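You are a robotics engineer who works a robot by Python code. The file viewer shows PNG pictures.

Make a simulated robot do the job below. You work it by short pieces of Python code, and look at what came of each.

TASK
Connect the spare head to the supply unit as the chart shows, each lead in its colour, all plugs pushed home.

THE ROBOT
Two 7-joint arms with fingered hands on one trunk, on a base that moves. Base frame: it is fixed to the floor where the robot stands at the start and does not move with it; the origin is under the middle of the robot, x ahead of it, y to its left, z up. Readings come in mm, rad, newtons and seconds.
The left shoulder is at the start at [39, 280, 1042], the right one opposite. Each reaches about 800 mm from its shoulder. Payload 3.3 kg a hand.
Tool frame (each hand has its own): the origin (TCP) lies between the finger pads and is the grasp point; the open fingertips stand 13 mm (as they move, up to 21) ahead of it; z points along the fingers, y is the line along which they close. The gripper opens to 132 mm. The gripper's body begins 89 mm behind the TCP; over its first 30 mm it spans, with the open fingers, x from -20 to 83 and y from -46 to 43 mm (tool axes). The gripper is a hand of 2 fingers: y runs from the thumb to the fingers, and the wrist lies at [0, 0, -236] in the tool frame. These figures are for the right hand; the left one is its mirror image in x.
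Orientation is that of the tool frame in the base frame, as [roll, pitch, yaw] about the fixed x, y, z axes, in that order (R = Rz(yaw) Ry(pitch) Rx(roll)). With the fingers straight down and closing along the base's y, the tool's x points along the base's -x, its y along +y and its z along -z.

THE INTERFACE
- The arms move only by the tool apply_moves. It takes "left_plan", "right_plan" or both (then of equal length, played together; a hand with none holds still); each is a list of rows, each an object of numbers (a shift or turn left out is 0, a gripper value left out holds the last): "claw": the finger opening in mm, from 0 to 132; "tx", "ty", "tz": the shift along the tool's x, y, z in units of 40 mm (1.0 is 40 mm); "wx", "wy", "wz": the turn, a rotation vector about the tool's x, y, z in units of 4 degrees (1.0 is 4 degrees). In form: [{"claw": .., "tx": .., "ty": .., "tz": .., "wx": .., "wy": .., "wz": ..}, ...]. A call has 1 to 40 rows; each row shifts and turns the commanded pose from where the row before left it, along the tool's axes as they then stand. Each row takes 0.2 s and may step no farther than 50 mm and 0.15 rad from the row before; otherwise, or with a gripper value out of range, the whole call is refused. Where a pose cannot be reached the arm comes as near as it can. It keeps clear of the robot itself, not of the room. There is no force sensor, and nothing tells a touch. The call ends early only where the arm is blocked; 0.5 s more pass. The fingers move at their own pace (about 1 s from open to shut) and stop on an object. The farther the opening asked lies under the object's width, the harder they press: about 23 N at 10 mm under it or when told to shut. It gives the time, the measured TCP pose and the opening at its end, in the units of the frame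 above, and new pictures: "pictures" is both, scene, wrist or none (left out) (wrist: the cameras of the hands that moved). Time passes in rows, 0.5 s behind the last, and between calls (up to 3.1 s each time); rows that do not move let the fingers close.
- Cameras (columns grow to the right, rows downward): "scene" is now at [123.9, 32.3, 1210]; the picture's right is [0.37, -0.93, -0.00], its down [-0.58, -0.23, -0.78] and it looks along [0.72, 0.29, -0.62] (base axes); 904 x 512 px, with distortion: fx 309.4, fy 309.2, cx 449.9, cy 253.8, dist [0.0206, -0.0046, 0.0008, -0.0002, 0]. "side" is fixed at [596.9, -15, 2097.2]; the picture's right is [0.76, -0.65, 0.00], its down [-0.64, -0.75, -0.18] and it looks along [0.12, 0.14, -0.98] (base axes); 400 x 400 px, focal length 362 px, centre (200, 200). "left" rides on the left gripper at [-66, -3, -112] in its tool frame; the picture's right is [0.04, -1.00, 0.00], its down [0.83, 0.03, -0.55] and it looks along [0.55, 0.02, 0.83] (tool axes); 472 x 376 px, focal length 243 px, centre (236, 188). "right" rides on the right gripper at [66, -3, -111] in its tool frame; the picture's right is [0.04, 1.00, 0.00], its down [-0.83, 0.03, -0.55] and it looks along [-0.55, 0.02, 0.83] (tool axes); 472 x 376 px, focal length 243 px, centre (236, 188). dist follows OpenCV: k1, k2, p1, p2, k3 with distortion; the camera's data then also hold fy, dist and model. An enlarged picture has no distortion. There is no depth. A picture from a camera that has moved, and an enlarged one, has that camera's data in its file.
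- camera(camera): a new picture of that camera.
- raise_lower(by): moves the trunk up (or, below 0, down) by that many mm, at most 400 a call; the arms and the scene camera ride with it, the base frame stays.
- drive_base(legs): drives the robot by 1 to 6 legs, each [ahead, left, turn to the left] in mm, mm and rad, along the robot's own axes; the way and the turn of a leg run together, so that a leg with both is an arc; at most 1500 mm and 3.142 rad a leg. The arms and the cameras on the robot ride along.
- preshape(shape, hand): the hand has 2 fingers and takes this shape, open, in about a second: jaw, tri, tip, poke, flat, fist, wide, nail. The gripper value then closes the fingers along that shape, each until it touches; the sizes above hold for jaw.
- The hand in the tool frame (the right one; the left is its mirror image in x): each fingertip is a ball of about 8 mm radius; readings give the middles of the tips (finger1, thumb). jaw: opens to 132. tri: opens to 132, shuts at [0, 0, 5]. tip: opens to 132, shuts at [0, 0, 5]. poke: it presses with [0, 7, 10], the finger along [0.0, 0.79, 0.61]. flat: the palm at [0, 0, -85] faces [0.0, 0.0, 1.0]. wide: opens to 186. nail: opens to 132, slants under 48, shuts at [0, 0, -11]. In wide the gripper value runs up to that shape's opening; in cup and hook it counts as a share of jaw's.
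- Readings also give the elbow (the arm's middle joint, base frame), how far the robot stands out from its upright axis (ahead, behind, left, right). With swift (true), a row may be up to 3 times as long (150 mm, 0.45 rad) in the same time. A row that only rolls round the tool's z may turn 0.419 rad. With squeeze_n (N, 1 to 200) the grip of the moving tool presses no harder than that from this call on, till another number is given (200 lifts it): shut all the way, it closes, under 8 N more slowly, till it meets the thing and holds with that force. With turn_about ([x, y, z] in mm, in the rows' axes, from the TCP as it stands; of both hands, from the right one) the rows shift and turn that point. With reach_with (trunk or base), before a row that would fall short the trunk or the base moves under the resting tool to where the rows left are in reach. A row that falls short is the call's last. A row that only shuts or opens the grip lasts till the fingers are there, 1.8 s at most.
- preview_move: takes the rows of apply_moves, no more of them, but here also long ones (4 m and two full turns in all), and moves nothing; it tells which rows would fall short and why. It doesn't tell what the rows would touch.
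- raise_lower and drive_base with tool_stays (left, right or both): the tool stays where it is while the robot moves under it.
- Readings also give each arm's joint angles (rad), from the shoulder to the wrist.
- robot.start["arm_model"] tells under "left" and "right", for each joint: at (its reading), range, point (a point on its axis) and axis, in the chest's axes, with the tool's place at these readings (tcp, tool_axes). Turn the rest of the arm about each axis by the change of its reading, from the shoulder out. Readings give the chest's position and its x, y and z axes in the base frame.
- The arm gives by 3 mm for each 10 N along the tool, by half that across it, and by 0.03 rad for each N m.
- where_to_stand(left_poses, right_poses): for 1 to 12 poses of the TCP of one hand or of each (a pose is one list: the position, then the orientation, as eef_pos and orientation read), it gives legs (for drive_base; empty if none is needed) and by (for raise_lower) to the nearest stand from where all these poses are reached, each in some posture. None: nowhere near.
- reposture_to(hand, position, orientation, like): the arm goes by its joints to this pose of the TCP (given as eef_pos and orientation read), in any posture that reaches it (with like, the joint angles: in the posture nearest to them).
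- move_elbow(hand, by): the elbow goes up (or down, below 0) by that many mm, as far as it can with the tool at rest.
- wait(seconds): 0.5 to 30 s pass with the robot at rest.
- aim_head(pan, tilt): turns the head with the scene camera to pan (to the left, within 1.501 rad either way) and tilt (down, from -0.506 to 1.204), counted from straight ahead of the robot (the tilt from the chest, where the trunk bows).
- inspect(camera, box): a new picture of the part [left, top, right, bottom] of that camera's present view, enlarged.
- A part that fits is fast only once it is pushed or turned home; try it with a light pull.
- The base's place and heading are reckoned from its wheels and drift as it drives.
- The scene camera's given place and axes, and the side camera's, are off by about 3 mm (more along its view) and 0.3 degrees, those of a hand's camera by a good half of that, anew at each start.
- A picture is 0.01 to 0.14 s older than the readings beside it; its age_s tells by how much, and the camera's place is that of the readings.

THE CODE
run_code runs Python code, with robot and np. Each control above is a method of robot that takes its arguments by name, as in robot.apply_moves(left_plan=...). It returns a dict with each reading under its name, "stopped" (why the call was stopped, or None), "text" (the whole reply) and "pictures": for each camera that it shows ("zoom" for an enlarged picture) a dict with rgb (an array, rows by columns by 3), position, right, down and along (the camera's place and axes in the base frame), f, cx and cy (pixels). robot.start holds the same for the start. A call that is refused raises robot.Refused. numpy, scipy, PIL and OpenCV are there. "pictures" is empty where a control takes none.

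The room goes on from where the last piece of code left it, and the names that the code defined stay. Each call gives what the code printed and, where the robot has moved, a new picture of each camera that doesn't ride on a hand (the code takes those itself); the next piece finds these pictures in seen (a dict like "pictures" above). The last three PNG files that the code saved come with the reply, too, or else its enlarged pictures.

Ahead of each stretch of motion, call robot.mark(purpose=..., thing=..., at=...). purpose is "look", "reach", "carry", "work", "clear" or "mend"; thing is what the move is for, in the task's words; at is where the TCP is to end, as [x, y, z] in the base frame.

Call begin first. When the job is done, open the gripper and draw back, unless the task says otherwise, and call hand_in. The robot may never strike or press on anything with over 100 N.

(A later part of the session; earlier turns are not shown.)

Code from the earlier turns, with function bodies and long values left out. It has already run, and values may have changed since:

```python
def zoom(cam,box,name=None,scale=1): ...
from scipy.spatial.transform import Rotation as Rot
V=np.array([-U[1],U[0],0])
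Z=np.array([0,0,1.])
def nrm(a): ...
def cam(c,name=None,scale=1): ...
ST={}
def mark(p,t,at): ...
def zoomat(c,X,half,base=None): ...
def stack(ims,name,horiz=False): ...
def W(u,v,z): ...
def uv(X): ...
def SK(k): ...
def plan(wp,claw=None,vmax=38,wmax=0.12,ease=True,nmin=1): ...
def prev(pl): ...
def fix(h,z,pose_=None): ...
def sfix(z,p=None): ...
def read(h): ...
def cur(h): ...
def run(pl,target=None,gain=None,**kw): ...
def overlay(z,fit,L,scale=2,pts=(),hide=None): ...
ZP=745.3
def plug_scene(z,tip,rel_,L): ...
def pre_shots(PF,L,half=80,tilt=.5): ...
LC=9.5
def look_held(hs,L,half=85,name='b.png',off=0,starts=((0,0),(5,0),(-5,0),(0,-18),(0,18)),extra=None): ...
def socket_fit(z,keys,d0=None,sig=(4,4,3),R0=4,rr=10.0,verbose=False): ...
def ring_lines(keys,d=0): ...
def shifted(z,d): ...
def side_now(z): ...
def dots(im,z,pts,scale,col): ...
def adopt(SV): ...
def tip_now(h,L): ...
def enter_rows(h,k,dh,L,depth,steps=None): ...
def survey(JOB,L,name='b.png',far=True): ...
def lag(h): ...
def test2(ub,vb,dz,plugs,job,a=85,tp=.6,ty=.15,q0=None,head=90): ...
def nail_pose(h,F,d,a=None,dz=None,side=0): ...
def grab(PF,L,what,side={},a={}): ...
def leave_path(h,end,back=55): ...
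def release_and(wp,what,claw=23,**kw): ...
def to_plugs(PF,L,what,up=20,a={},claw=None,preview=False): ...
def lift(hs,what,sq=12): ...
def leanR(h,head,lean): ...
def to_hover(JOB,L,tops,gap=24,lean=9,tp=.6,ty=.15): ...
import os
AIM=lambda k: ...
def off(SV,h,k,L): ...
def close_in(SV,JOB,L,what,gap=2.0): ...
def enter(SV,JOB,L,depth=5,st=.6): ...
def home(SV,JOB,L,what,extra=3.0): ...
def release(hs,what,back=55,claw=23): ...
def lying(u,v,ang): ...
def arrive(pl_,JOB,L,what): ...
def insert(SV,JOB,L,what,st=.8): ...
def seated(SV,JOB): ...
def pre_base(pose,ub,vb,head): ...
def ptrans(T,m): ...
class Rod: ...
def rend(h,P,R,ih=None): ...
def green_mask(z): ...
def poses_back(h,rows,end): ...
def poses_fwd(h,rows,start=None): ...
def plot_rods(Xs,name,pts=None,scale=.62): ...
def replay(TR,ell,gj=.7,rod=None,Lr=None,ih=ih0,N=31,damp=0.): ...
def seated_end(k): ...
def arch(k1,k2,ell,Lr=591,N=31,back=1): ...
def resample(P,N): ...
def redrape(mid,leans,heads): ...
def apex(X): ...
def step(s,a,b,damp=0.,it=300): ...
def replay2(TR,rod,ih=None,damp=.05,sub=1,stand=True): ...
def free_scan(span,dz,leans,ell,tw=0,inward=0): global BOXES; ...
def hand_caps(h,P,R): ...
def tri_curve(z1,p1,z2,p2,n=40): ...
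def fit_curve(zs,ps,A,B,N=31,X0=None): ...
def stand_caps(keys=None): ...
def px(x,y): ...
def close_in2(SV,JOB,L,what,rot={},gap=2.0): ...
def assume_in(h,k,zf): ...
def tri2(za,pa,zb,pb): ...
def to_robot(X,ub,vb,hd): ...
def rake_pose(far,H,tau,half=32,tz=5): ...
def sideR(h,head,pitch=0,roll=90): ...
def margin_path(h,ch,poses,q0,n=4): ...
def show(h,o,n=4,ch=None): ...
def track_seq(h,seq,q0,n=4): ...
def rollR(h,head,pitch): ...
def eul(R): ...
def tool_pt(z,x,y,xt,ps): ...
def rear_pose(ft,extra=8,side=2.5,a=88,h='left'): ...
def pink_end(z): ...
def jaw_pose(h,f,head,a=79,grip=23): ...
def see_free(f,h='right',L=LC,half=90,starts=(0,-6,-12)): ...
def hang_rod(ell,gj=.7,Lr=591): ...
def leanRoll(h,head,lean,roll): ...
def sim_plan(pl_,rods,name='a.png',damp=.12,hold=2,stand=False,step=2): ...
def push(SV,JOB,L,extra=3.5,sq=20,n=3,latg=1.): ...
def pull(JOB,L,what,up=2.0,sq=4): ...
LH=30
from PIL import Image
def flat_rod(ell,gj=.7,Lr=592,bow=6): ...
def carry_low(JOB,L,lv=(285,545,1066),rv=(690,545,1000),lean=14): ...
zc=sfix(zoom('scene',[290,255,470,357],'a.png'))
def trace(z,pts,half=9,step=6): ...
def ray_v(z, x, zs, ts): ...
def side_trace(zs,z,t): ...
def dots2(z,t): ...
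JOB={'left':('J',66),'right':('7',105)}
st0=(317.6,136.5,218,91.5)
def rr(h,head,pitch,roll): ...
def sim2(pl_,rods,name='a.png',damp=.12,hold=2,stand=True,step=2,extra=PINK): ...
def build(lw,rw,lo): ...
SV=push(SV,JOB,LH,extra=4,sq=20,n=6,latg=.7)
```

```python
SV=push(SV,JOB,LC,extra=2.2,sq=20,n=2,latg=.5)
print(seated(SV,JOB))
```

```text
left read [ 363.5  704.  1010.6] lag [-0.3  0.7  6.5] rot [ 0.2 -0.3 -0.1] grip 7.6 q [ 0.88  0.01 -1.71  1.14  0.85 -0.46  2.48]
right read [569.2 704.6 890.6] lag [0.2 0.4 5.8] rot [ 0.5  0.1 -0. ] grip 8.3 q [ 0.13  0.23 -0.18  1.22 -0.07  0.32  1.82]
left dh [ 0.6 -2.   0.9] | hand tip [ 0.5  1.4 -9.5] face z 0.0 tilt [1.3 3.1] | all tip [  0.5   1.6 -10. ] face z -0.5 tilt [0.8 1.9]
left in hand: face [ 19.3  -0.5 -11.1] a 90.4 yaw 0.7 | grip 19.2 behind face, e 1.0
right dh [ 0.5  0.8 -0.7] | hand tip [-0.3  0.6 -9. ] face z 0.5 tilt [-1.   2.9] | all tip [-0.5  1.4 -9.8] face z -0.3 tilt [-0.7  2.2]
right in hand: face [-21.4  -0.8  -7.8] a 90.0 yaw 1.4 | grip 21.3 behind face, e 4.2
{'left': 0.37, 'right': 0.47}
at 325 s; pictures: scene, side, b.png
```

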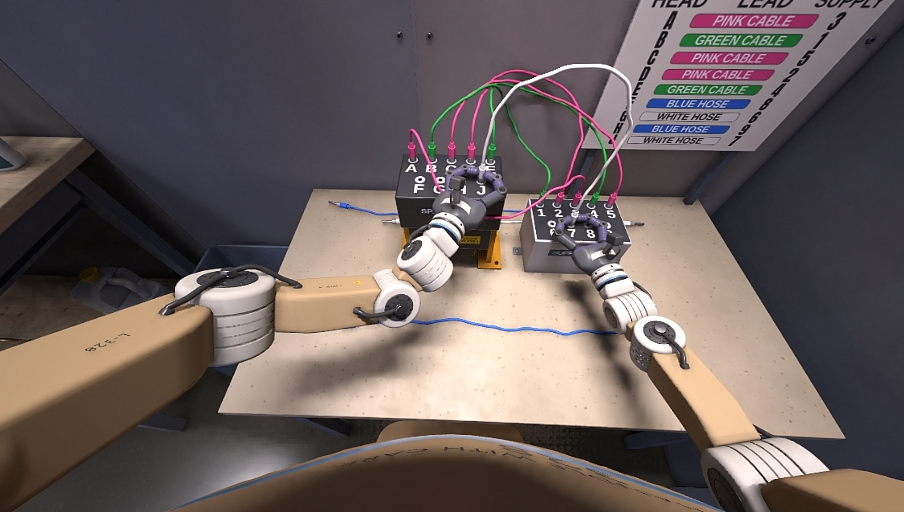

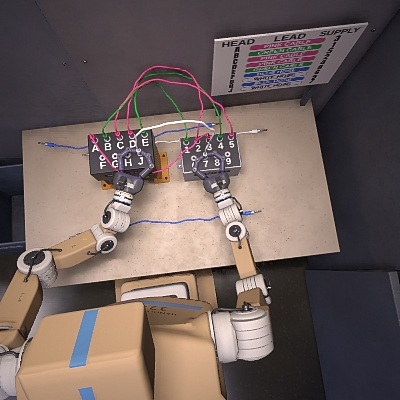

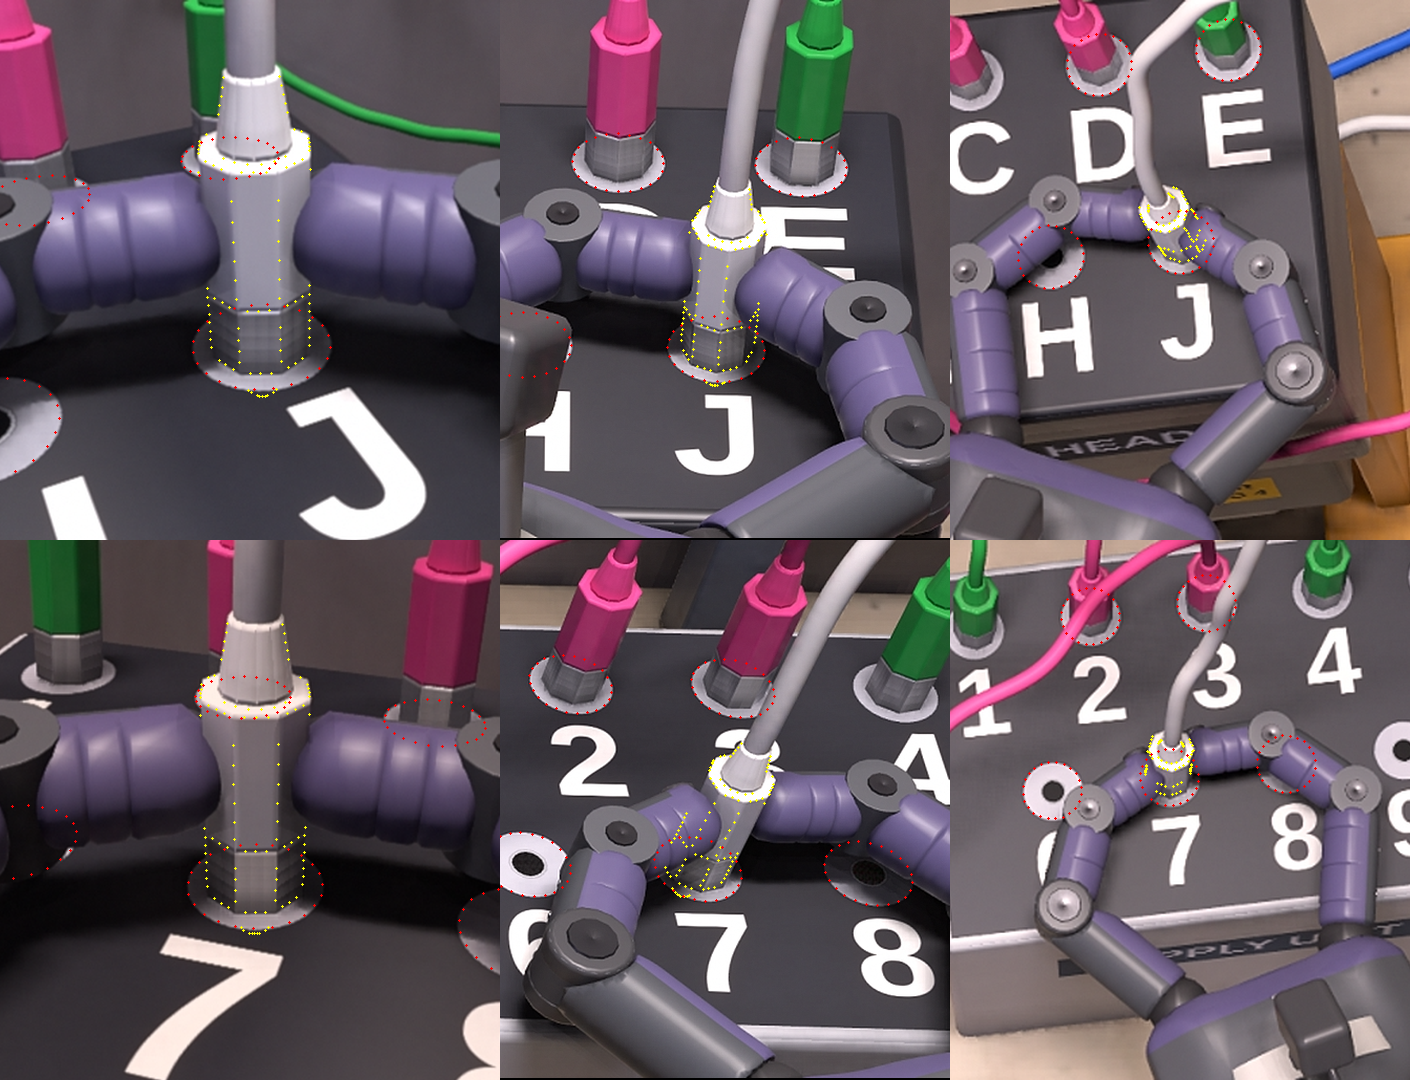

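```python
def joints(JOB,name='a.png'):
    ims=[]
    for h,(k,hd) in JOB.items():
        ps=read(h); z=zoomat(h,SK(k)+Z*3+SV[h]['dh'],38,fix(h,cam(h),ps)); ims.append(Image.fromarray(np.array(z['rgb']).astype(np.uint8)).resize((826,658),Image.LANCZOS))
    stack(ims,name,True)
joints(JOB)
zoomat('scene',SK('J')+V*30+Z*8,26,sfix(cam('scene')))['rgb'].shape
zoom('scene',[455,143,520,192],'b.png')
```

```text
at 325 s; pictures: a.png, b.png
```

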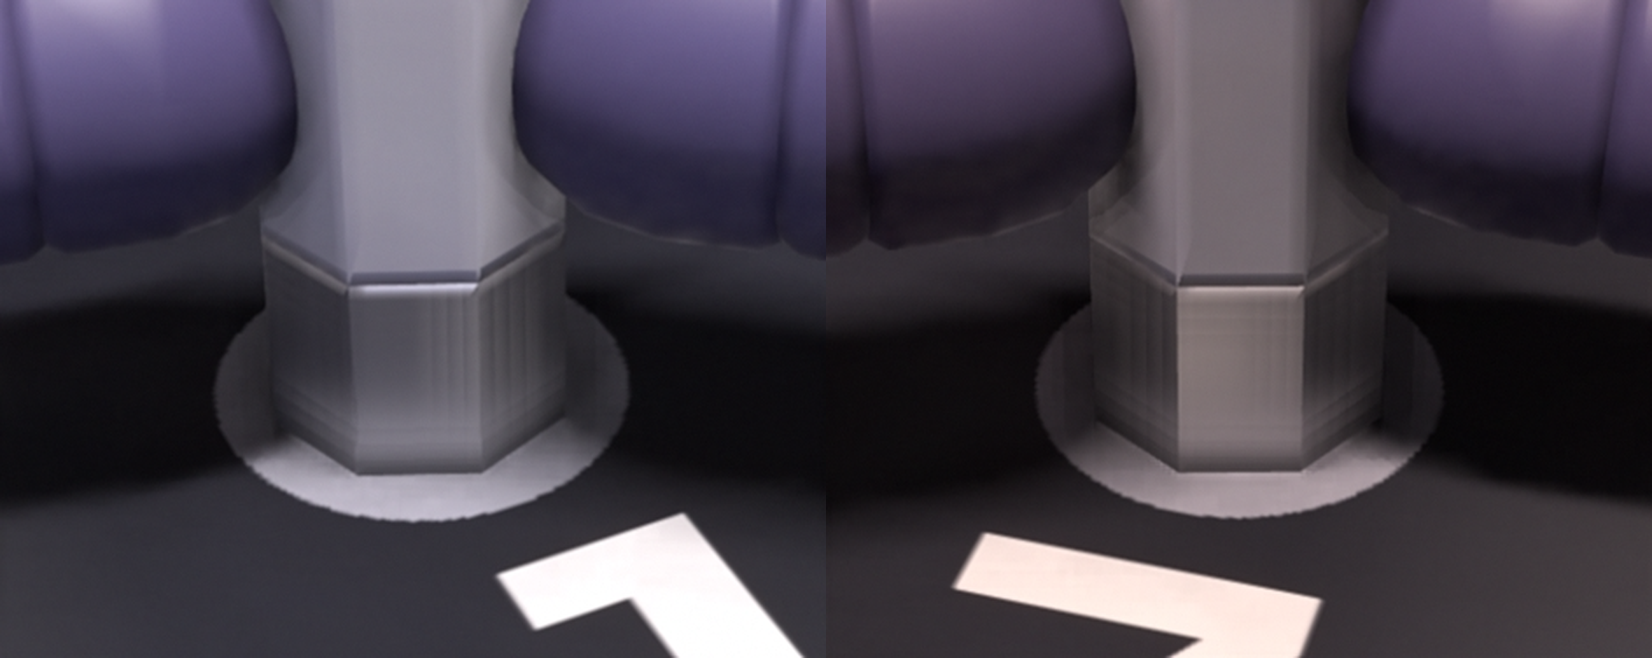

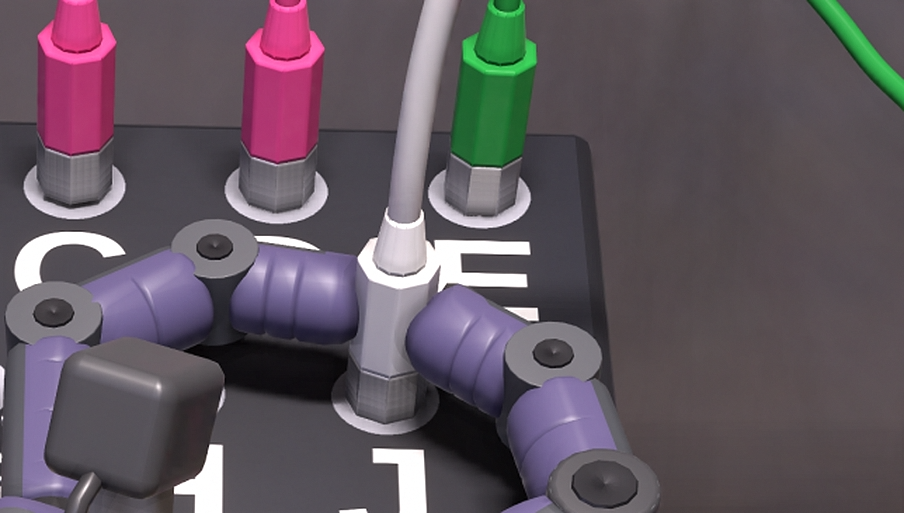

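```python
SV=pull(JOB,LC,'white hose')
print(seated(SV,JOB)); joints(JOB); os.remove('b.png')
```

```text
left read [ 362.4  702.8 1010.7] lag [-1.4 -0.4 -1.9] rot [-0.1  0.1 -0. ] grip 8.4 q [ 0.88  0.02 -1.71  1.18  0.85 -0.48  2.45]
right read [569.  704.1 891.9] lag [-0.  -0.1 -0.7] rot [-0.2 -0.  -0.2] grip 7.7 q [ 0.11  0.23 -0.17  1.26 -0.08  0.29  1.82]
left dh [-0.3 -2.9  0.3] | hand tip [ 0.4  1.3 -9.5] face z 0.0 tilt [1.2 3. ] | all tip [  0.5   1.6 -10. ] face z -0.5 tilt [0.7 1.9]
left in hand: face [ 20.1  -0.6 -10.8] a 90.0 yaw 0.6 | grip 20.1 behind face, e 1.2
right dh [-0.2  0.6  0.1] | hand tip [-0.3  0.4 -8.9] face z 0.6 tilt [-1.   2.5] | all tip [-0.5  1.2 -9.7] face z -0.2 tilt [-0.7  1.6]
right in hand: face [-21.9  -1.2  -7.3] a 89.8 yaw 1.3 | grip 21.8 behind face, e 4.7
{'left': 0.39, 'right': 0.39}
at 326 s; pictures: scene, side, a.png
```

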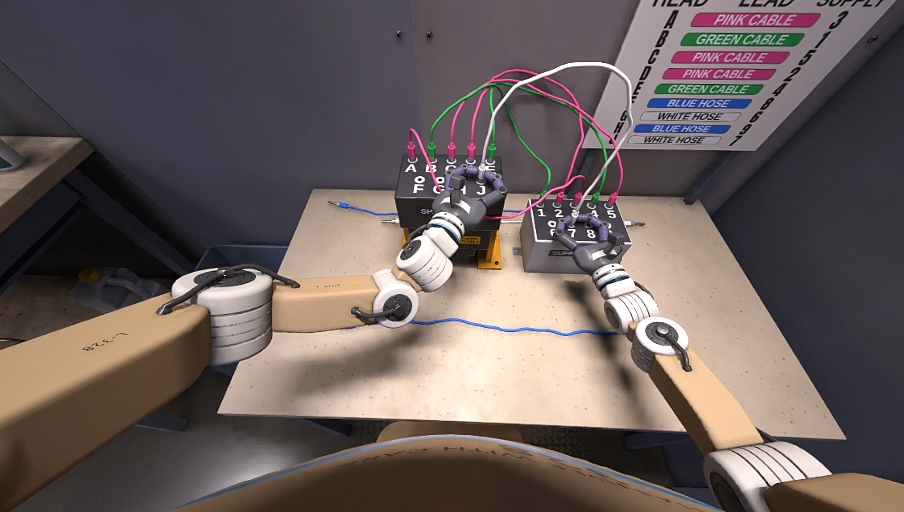

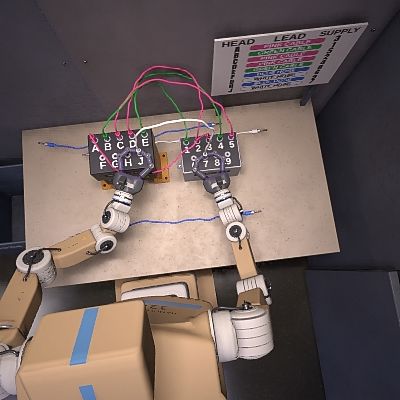

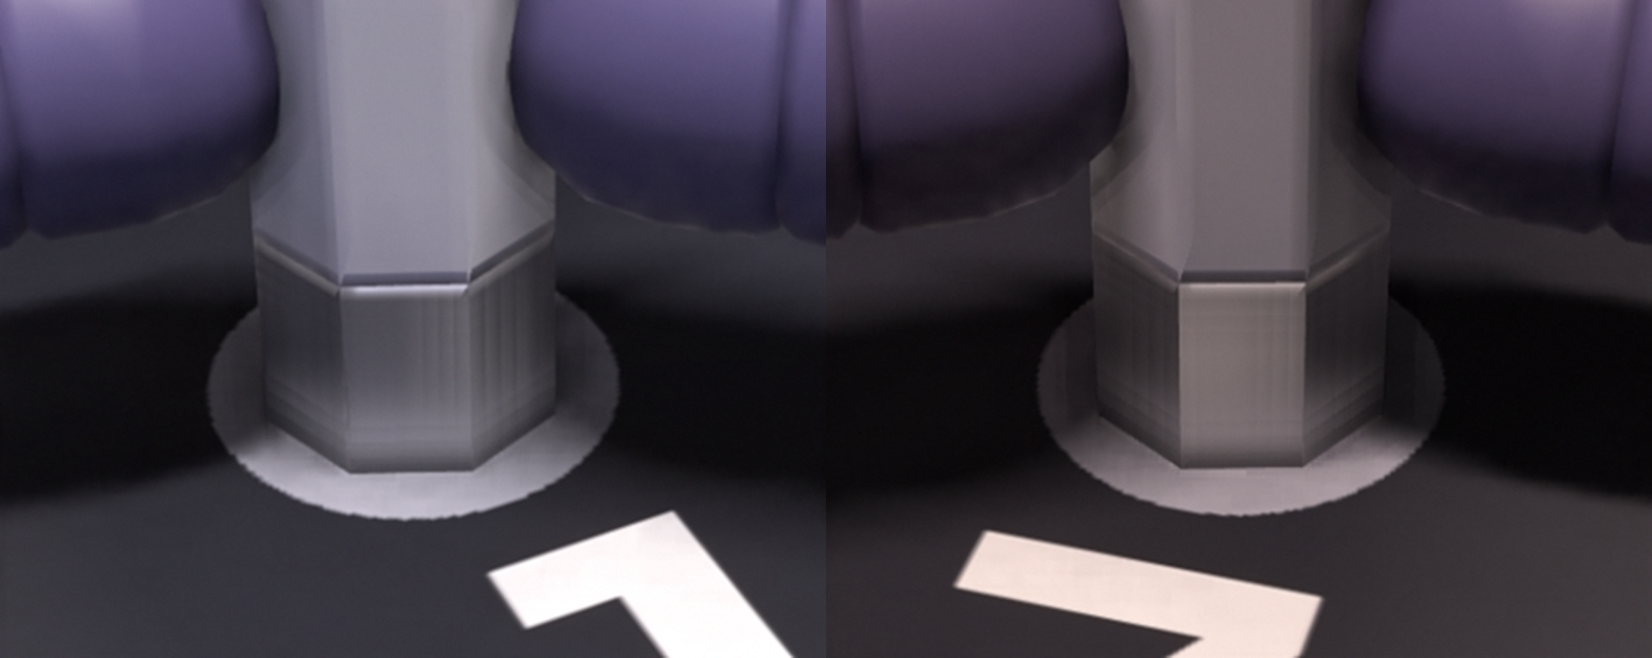

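```python
PF={}
PF['left']=plug_scene(zc,(184,364),(348,349),LH)
zd=side_now(zoomat('side',W(720,492,ZP),22,side_now(cam('side'))))
Image.fromarray(np.array(zd['rgb']).astype(np.uint8)).resize((800,800)).save('a.png')
overlay(zc,PF['left'],LH).save('b.png')
```

```text
len 71.5 ang -172.3 tip [ 31.85 483.17 745.3 ]
fit dp [-0.3 -0.  -0.   0.  -0.3 -1.1] n [179] rms 0.39
  face [ 61.58 487.31 745.27] ang -172.6
at 326 s; pictures: a.png, b.png
```

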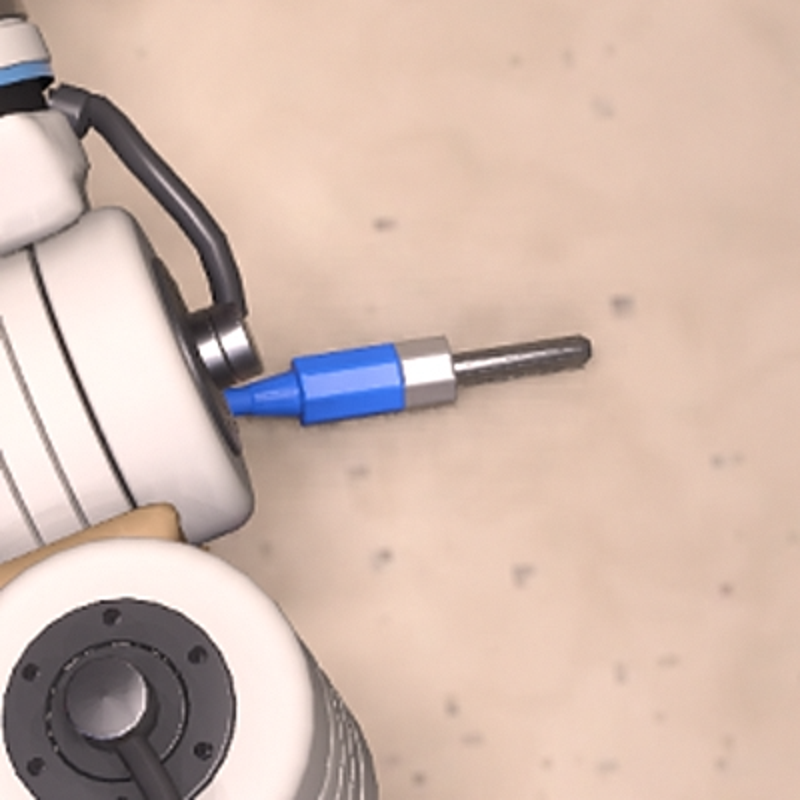

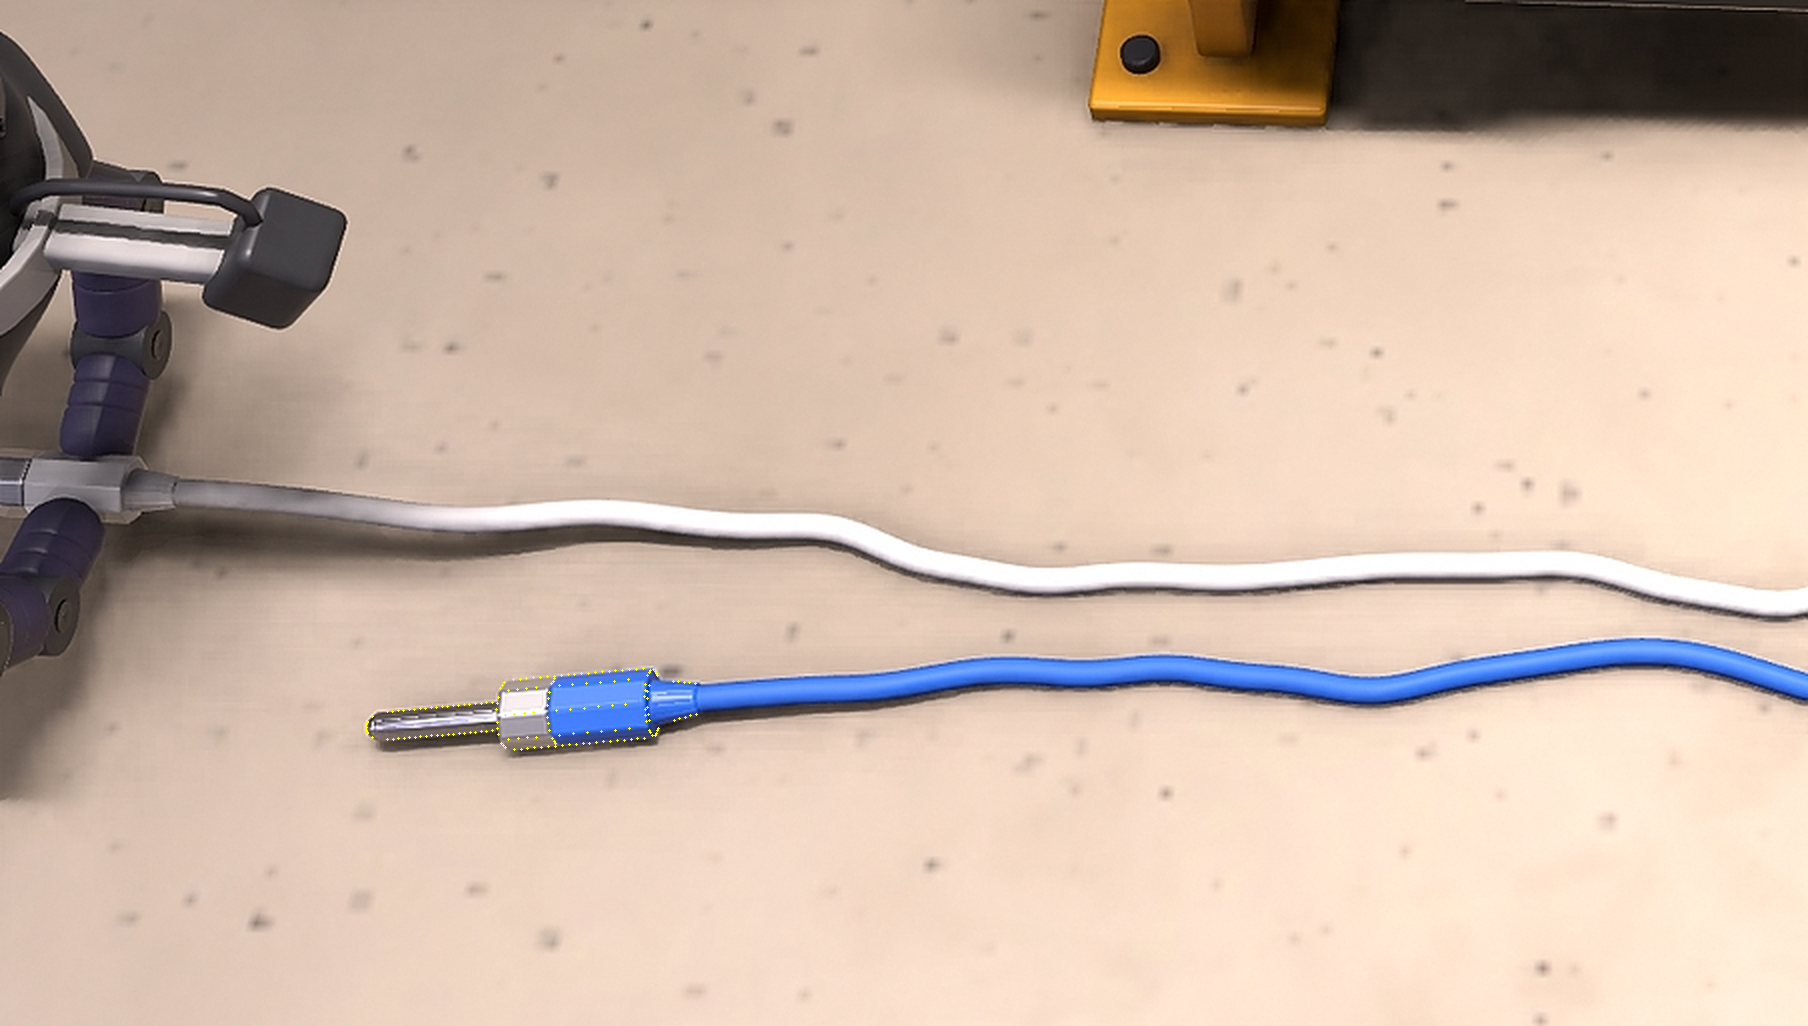

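```python
PF['right']=plug_scene(zd,(592/2,349/2),(249/2,402/2),LH)
gp={h:nail_pose(h,*PF[h][:2]) for h in PF}
wp={h:leave_path(h,(gp[h][0]+Z*21,gp[h][1])) for h in gp}
for h in wp: print([uv(w[0]).round().tolist() for w in wp[h]]); track_seq(h,[(st0,cur(h))]+[(st0,p) for p in wp[h]],ST[h+'_joint angles'],n=6)
prev(plan(wp))
```

```text
len 72.3 ang 2.1 tip [761.39 497.4  745.3 ]
fit dp [-0.1  0.4 -0.   0.1 -0.4  0.2] n [148] rms 0.43
  face [731.12 496.61 745.27] ang 1.7
[[342.0, 653.0, 1025.0], [264.0, 585.0, 1035.0], [174.0, 538.0, 910.0], [83.0, 491.0, 755.0]]
   0 [ 364.  703. 1013.] [ 0.86  0.02 -1.67  1.16  0.84 -0.45  2.42] m 0.42 e 0.0 elbow [  55.  366. 1064.]
   1 [ 342.  653. 1025.] [ 0.8   0.14 -1.69  1.49  1.   -0.53  2.19] m 0.44 e 0.0 elbow [  18.  353. 1051.]
   2 [ 264.  585. 1035.] [ 1.17  0.81 -1.63  2.01 -0.   -0.25  2.78] m 0.22 e 0.0 elbow [-160.  346. 1169.]
   3 [174. 538. 910.] [ 1.27  0.76 -1.52  1.76 -0.86  0.02  2.67] m 0.20 e 0.0 elbow [-150.  364. 1190.]
   4 [ 83. 491. 755.] [ 1.23  0.37 -1.86  1.39 -1.16 -0.29  2.7 ] m 0.30 e 0.0 elbow [ -50.  409. 1154.]
[[583.0, 651.0, 905.0], [621.0, 585.0, 915.0], [665.0, 541.0, 850.0], [709.0, 496.0, 756.0]]
   0 [569. 704. 893.] [ 0.13  0.23 -0.18  1.24 -0.07  0.31  1.82] m 0.63 e 0.0 elbow [658. 225. 981.]
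   1 [583. 651. 905.] [-0.08  0.29 -0.14  1.5  -0.05  0.26  1.86] m 0.64 e 0.0 elbow [677. 168. 980.]
   2 [621. 585. 915.] [ 0.23  0.95 -0.36  1.34 -0.78  0.59  2.07] m 0.69 e 0.0 elbow [ 826.  235. 1093.]
   3 [665. 541. 850.] [ 1.02  0.98 -1.24  1.12 -1.19  0.42  1.77] m 0.28 e 0.0 elbow [ 819.  332. 1169.]
   4 [709. 496. 756.] [ 1.1   0.86 -1.65  1.43 -1.11 -0.31  2.1 ] m 0.32 e 0.0 elbow [ 794.  357. 1159.]
rows 23 | every row is in reach
left fingertips at the last pose, as now bent (base frame): [[328.0, 373.0, 766.0], [318.0, 350.0, 767.0]]
right fingertips at the last pose, as now bent (base frame): [[871.0, 60.0, 767.0], [859.0, 38.0, 767.0]]
at 326 s; pictures: scene, side
```

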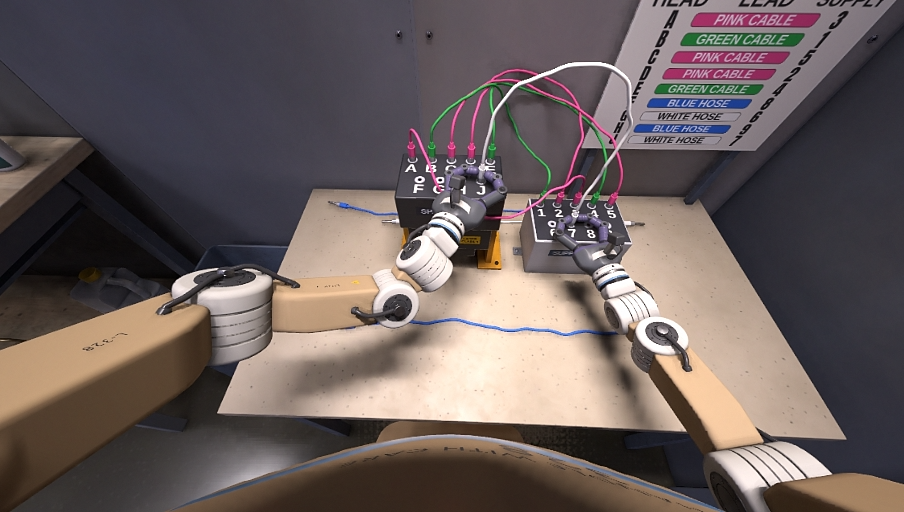

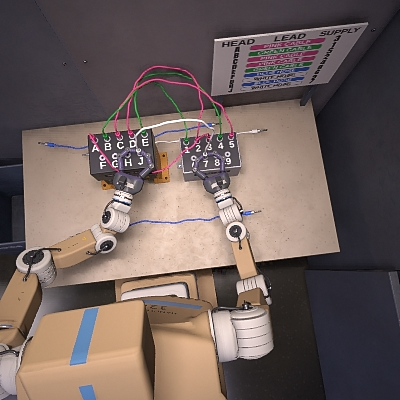

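```python
def release2(backs,what,claw=23):
    wp={}
    for h,(b,up) in backs.items():
        P,R=cur(h); hd=nrm(R[:,2]-Z*R[2,2]); wp[h]=[(P-hd*b*.4+Z*up*.2,R),(P-hd*b+Z*up,R)]
    mark('clear',what,list(wp.values())[0][-1][0])
    pl_=release_and(wp,what,claw=claw,vmax=28)
    t_=robot.preview_move(**pl_)['text']; print(t_[:150]); assert t_.startswith('every')
    return run(pl_,gain=0.5,squeeze_n=200)
release2({'left':(100,35),'right':(60,14)},'white hose')
zoom('scene',[370,40,660,260],'a.png')
```

```text
every row is in reach
left fingertips at the last pose, as now bent (base frame): [[575.0, 349.0, 1047.0], [588.0, 328.0, 1047.0]]
right fingertips at
left read [ 324.6  612.6 1048.2] lag [1.3 0.8 0.6] rot [ 0.  -0.   0.1] grip 22.7 q [ 0.85  0.21 -1.83  1.76  1.23 -0.64  2.01]
right read [584.3 645.  906.6] lag [-0.3 -1.2  0. ] rot [-0.1  0.1 -0.1] grip 22.8 q [-0.11  0.3  -0.14  1.55 -0.04  0.24  1.87]
at 329 s; pictures: scene, side, a.png
```

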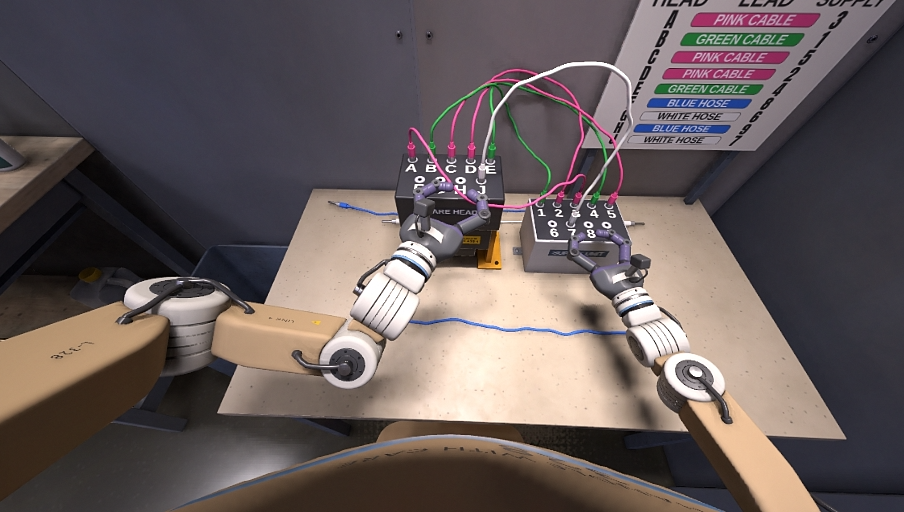

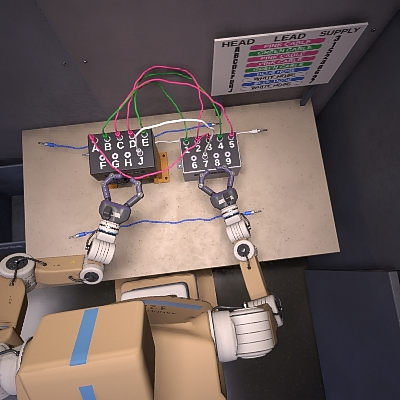

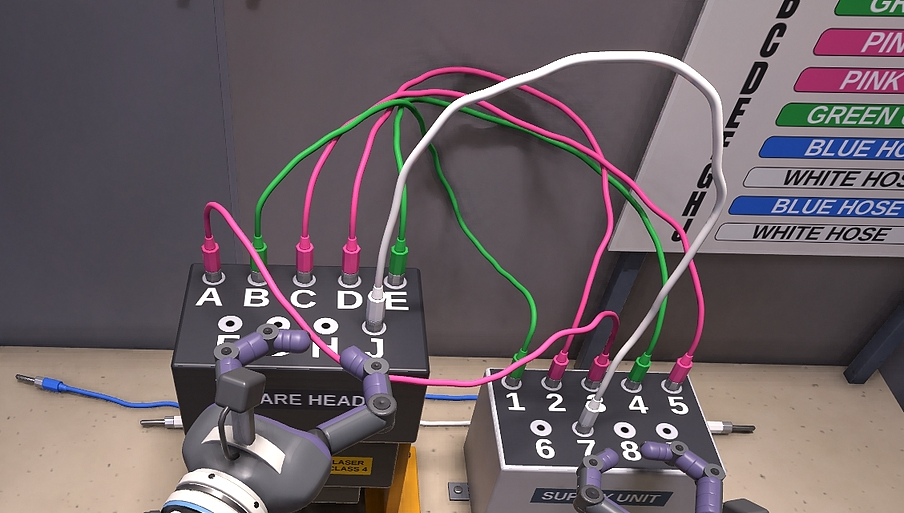

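```python
def mrr(Rend,Rnow,tp,ty):
    d=Rend@(Rnow.T@-Z); ax=np.cross(d,-Z); ang=np.arctan2(np.linalg.norm(ax),d@-Z); ax=nrm(ax)
    psi=Rot.from_matrix(Rnow@(Rot.from_rotvec(ax*ang).as_matrix()@Rend).T).as_rotvec()
    return Rot.from_rotvec(psi*ty).as_matrix()@Rot.from_rotvec(ax*ang*tp).as_matrix()@Rend
wp={h:leave_path(h,(gp[h][0]+Z*21,gp[h][1]),back=0)[1:] for h in gp}
wp['left'][0]=(W(262,560,1045),mrr(gp['left'][1],cur('left')[1],.88,.5)); wp['left'][1]=(W(165,520,915),wp['left'][1][1])
track_seq('left',[(st0,cur('left'))]+[(st0,p) for p in wp['left']],ST['left_joint angles'],n=6)
pl_=plan(wp); t_=robot.preview_move(**pl_)['text']; print(t_[:200])
if t_.startswith('every'):
    mark('reach','blue hose',gp['left'][0]); run(pl_); zz=pre_shots(PF,LH)
```

```text
0 [ 324.  612. 1048.] [ 0.66  0.22 -1.58  1.78  1.05 -0.53  1.89] m 0.29 e 0.0 elbow [  -3.  323. 1028.]
   1 [ 262.  560. 1045.] [ 1.01  0.85 -1.64  2.11  0.26 -0.28  2.59] m 0.40 e 0.0 elbow [-168.  323. 1144.]
   2 [165. 520. 915.] [ 1.33  0.83 -1.62  1.86 -0.8   0.02  2.72] m 0.24 e 0.0 elbow [-164.  356. 1205.]
   3 [ 83. 491. 755.] [ 1.23  0.37 -1.87  1.39 -1.15 -0.28  2.7 ] m 0.29 e 0.0 elbow [ -50.  409. 1155.]
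every row is in reach
left fingertips at the last pose, as now bent (base frame): [[330.0, 380.0, 766.0], [314.0, 343.0, 766.0]]
right fingertips at the last pose, as now bent (base frame): [[875.0, 6
left read [ 83.9 492.2 755. ] lag [ 0.4  1.6 -0.1] rot [ 0.1  0.2 -0.3] grip 22.7 q [ 1.32  0.34 -2.03  1.43 -1.07 -0.2   2.78]
right read [708.8 496.9 757.7] lag [-0.7  0.4  1.4] rot [ 0.1 -0.2 -0. ] grip 22.8 q [ 0.93  0.86 -1.33  1.43 -1.26 -0.44  2.03]
fit dp [-1.1  1.2  1.7 -0.2  0.1 -3.4] n [155] rms 0.47
fit dp [-0.   0.   0.  -0.1  0.  -0.1] n [156] rms 0.44
left face [ 62.87 486.17 747.09] ang -172.5 n [ 0.01 -0.08  1.  ]
fit dp [ 1.4 -1.6 -0.7 -0.2 -0.1 -0.5] n [152] rms 0.45
fit dp [ 0.1 -0.  -0.2 -0.1  0.  -0. ] n [152] rms 0.43
right face [732.72 495.03 744.45] ang 1.6 n [-0.    0.01  1.  ]
at 334 s; pictures: scene, side, b.png
```

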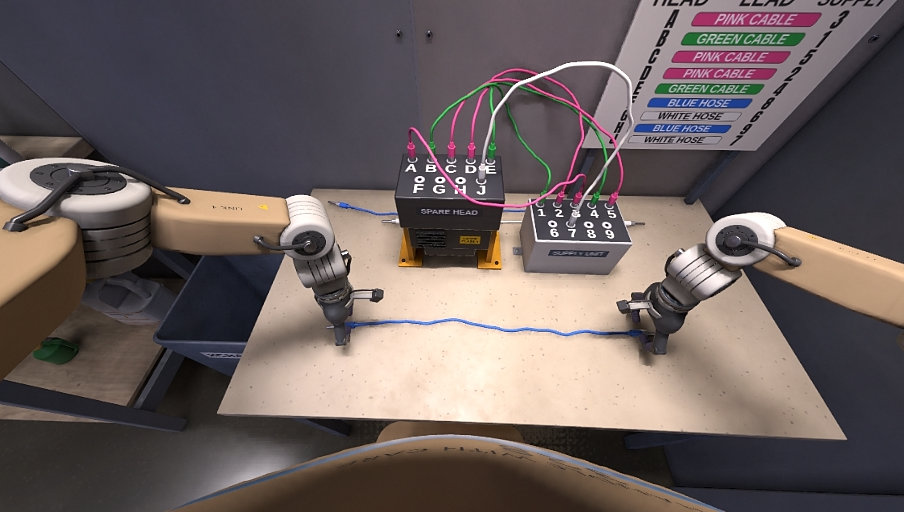

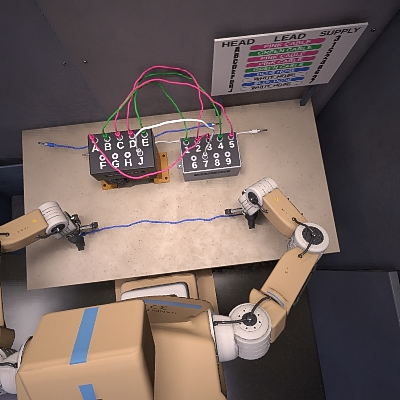

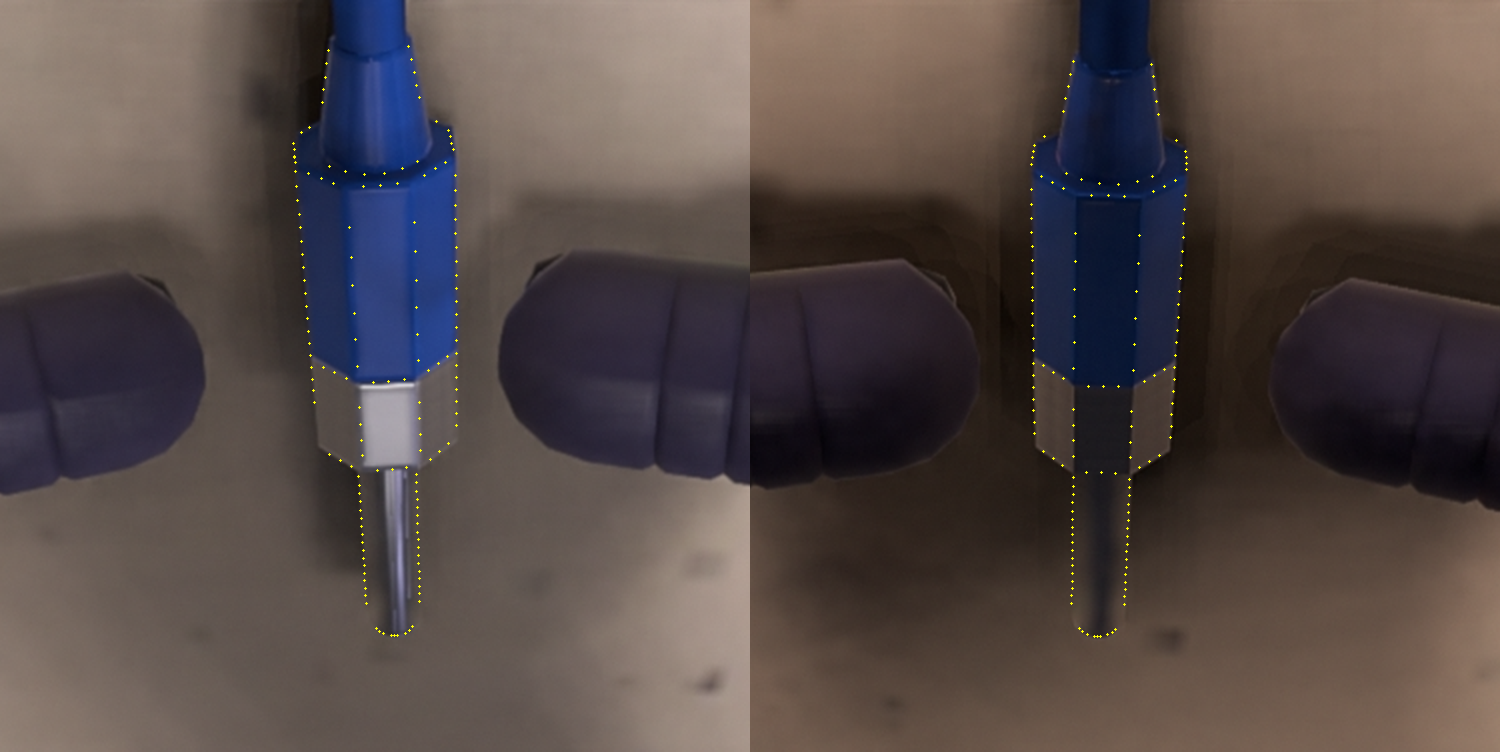

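```python
F,d,n=PF['left']; c=zz['left']['position']; F=F+(F-c)*((746.3-F[2])/(F[2]-c[2])); PF['left']=(F,d,n); print(uv(F))
grab(PF,LH,'blue hose')
if min(ST[h+'_grip_width'] for h in PF)>9:
    lift(['left','right'],'blue hose',sq=13); look_held(['left','right'],LH)
zA=sfix(zoom('scene',[380,50,660,230],'a.png')); zB=side_now(zoom('side',[80,60,250,230],'c.png',2))
```

```text
[ 62.22 486.09 746.3 ]
left read [ 82.7 488.5 736.9] lag [-1.5 -1.   1.9] rot [ 0.1 -0.3  0.1] grip 24.4 q [ 1.27  0.34 -2.03  1.38 -1.02 -0.21  2.74]
right read [711.7 496.3 735.7] lag [0.6 1.4 1.3] rot [ 0.2 -0.   0. ] grip 24.4 q [ 0.89  0.83 -1.34  1.34 -1.18 -0.43  1.96]
left in hand: face [21.1  0.3 -8.1] a 86.6 yaw 0.1 | grip 21.3 behind face, e 2.7
right in hand: face [-21.6  -1.8  -7.3] a 86.2 yaw -0.0 | grip 21.8 behind face, e 3.3
left read [ 83.3 488.4 737. ] lag [-0.8 -1.1  2. ] rot [ 0.2 -0.4 -0. ] grip 14.4 q [ 1.27  0.34 -2.03  1.38 -1.02 -0.21  2.74]
right read [711.8 496.3 735.8] lag [0.7 1.4 1.4] rot [ 0.2 -0.   0. ] grip 13.4 q [ 0.89  0.83 -1.34  1.34 -1.18 -0.43  1.96]
left read [ 85.2 489.1 757.8] lag [-0.9 -0.4  0.8] rot [ 0.  -0.3  0.1] grip 10.8 q [ 1.31  0.36 -2.    1.46 -1.08 -0.22  2.79]
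right read [711.4 495.2 755.5] lag [ 2.3  0.3 -0.9] rot [ 0.2 -0.2  0. ] grip 10.8 q [ 0.91  0.86 -1.32  1.42 -1.25 -0.44  2.02]
left read [ 85.3 489.1 757.7] lag [-0.6 -0.3  0.4] rot [-0.1 -0.1  0.1] grip 9.8 q [ 1.31  0.36 -2.    1.46 -1.08 -0.22  2.79]
right read [711.2 495.2 755.6] lag [ 1.5  0.2 -0.5] rot [ 0.1 -0.2  0.1] grip 9.7 q [ 0.91  0.86 -1.32  1.42 -1.25 -0.44  2.02]
left in hand: face [22.1 -0.5 -9.3] a 91.2 yaw 0.4 | grip 22.0 behind face, e 3.2
   scores [0.62, 0.62, 0.59, 0.64, 0.63] roll -1  world tilt (u,v) [-56.6  -7.1]
right in hand: face [-21.8  -1.1  -8.3] a 89.4 yaw 0.1 | grip 21.8 behind face, e 3.5
   scores [0.66, 0.63, 0.66, 0.66, 0.66] roll 1  world tilt (u,v) [57.2  1.7]
at 338 s; pictures: scene, side, b.png, a.png, c.png
```

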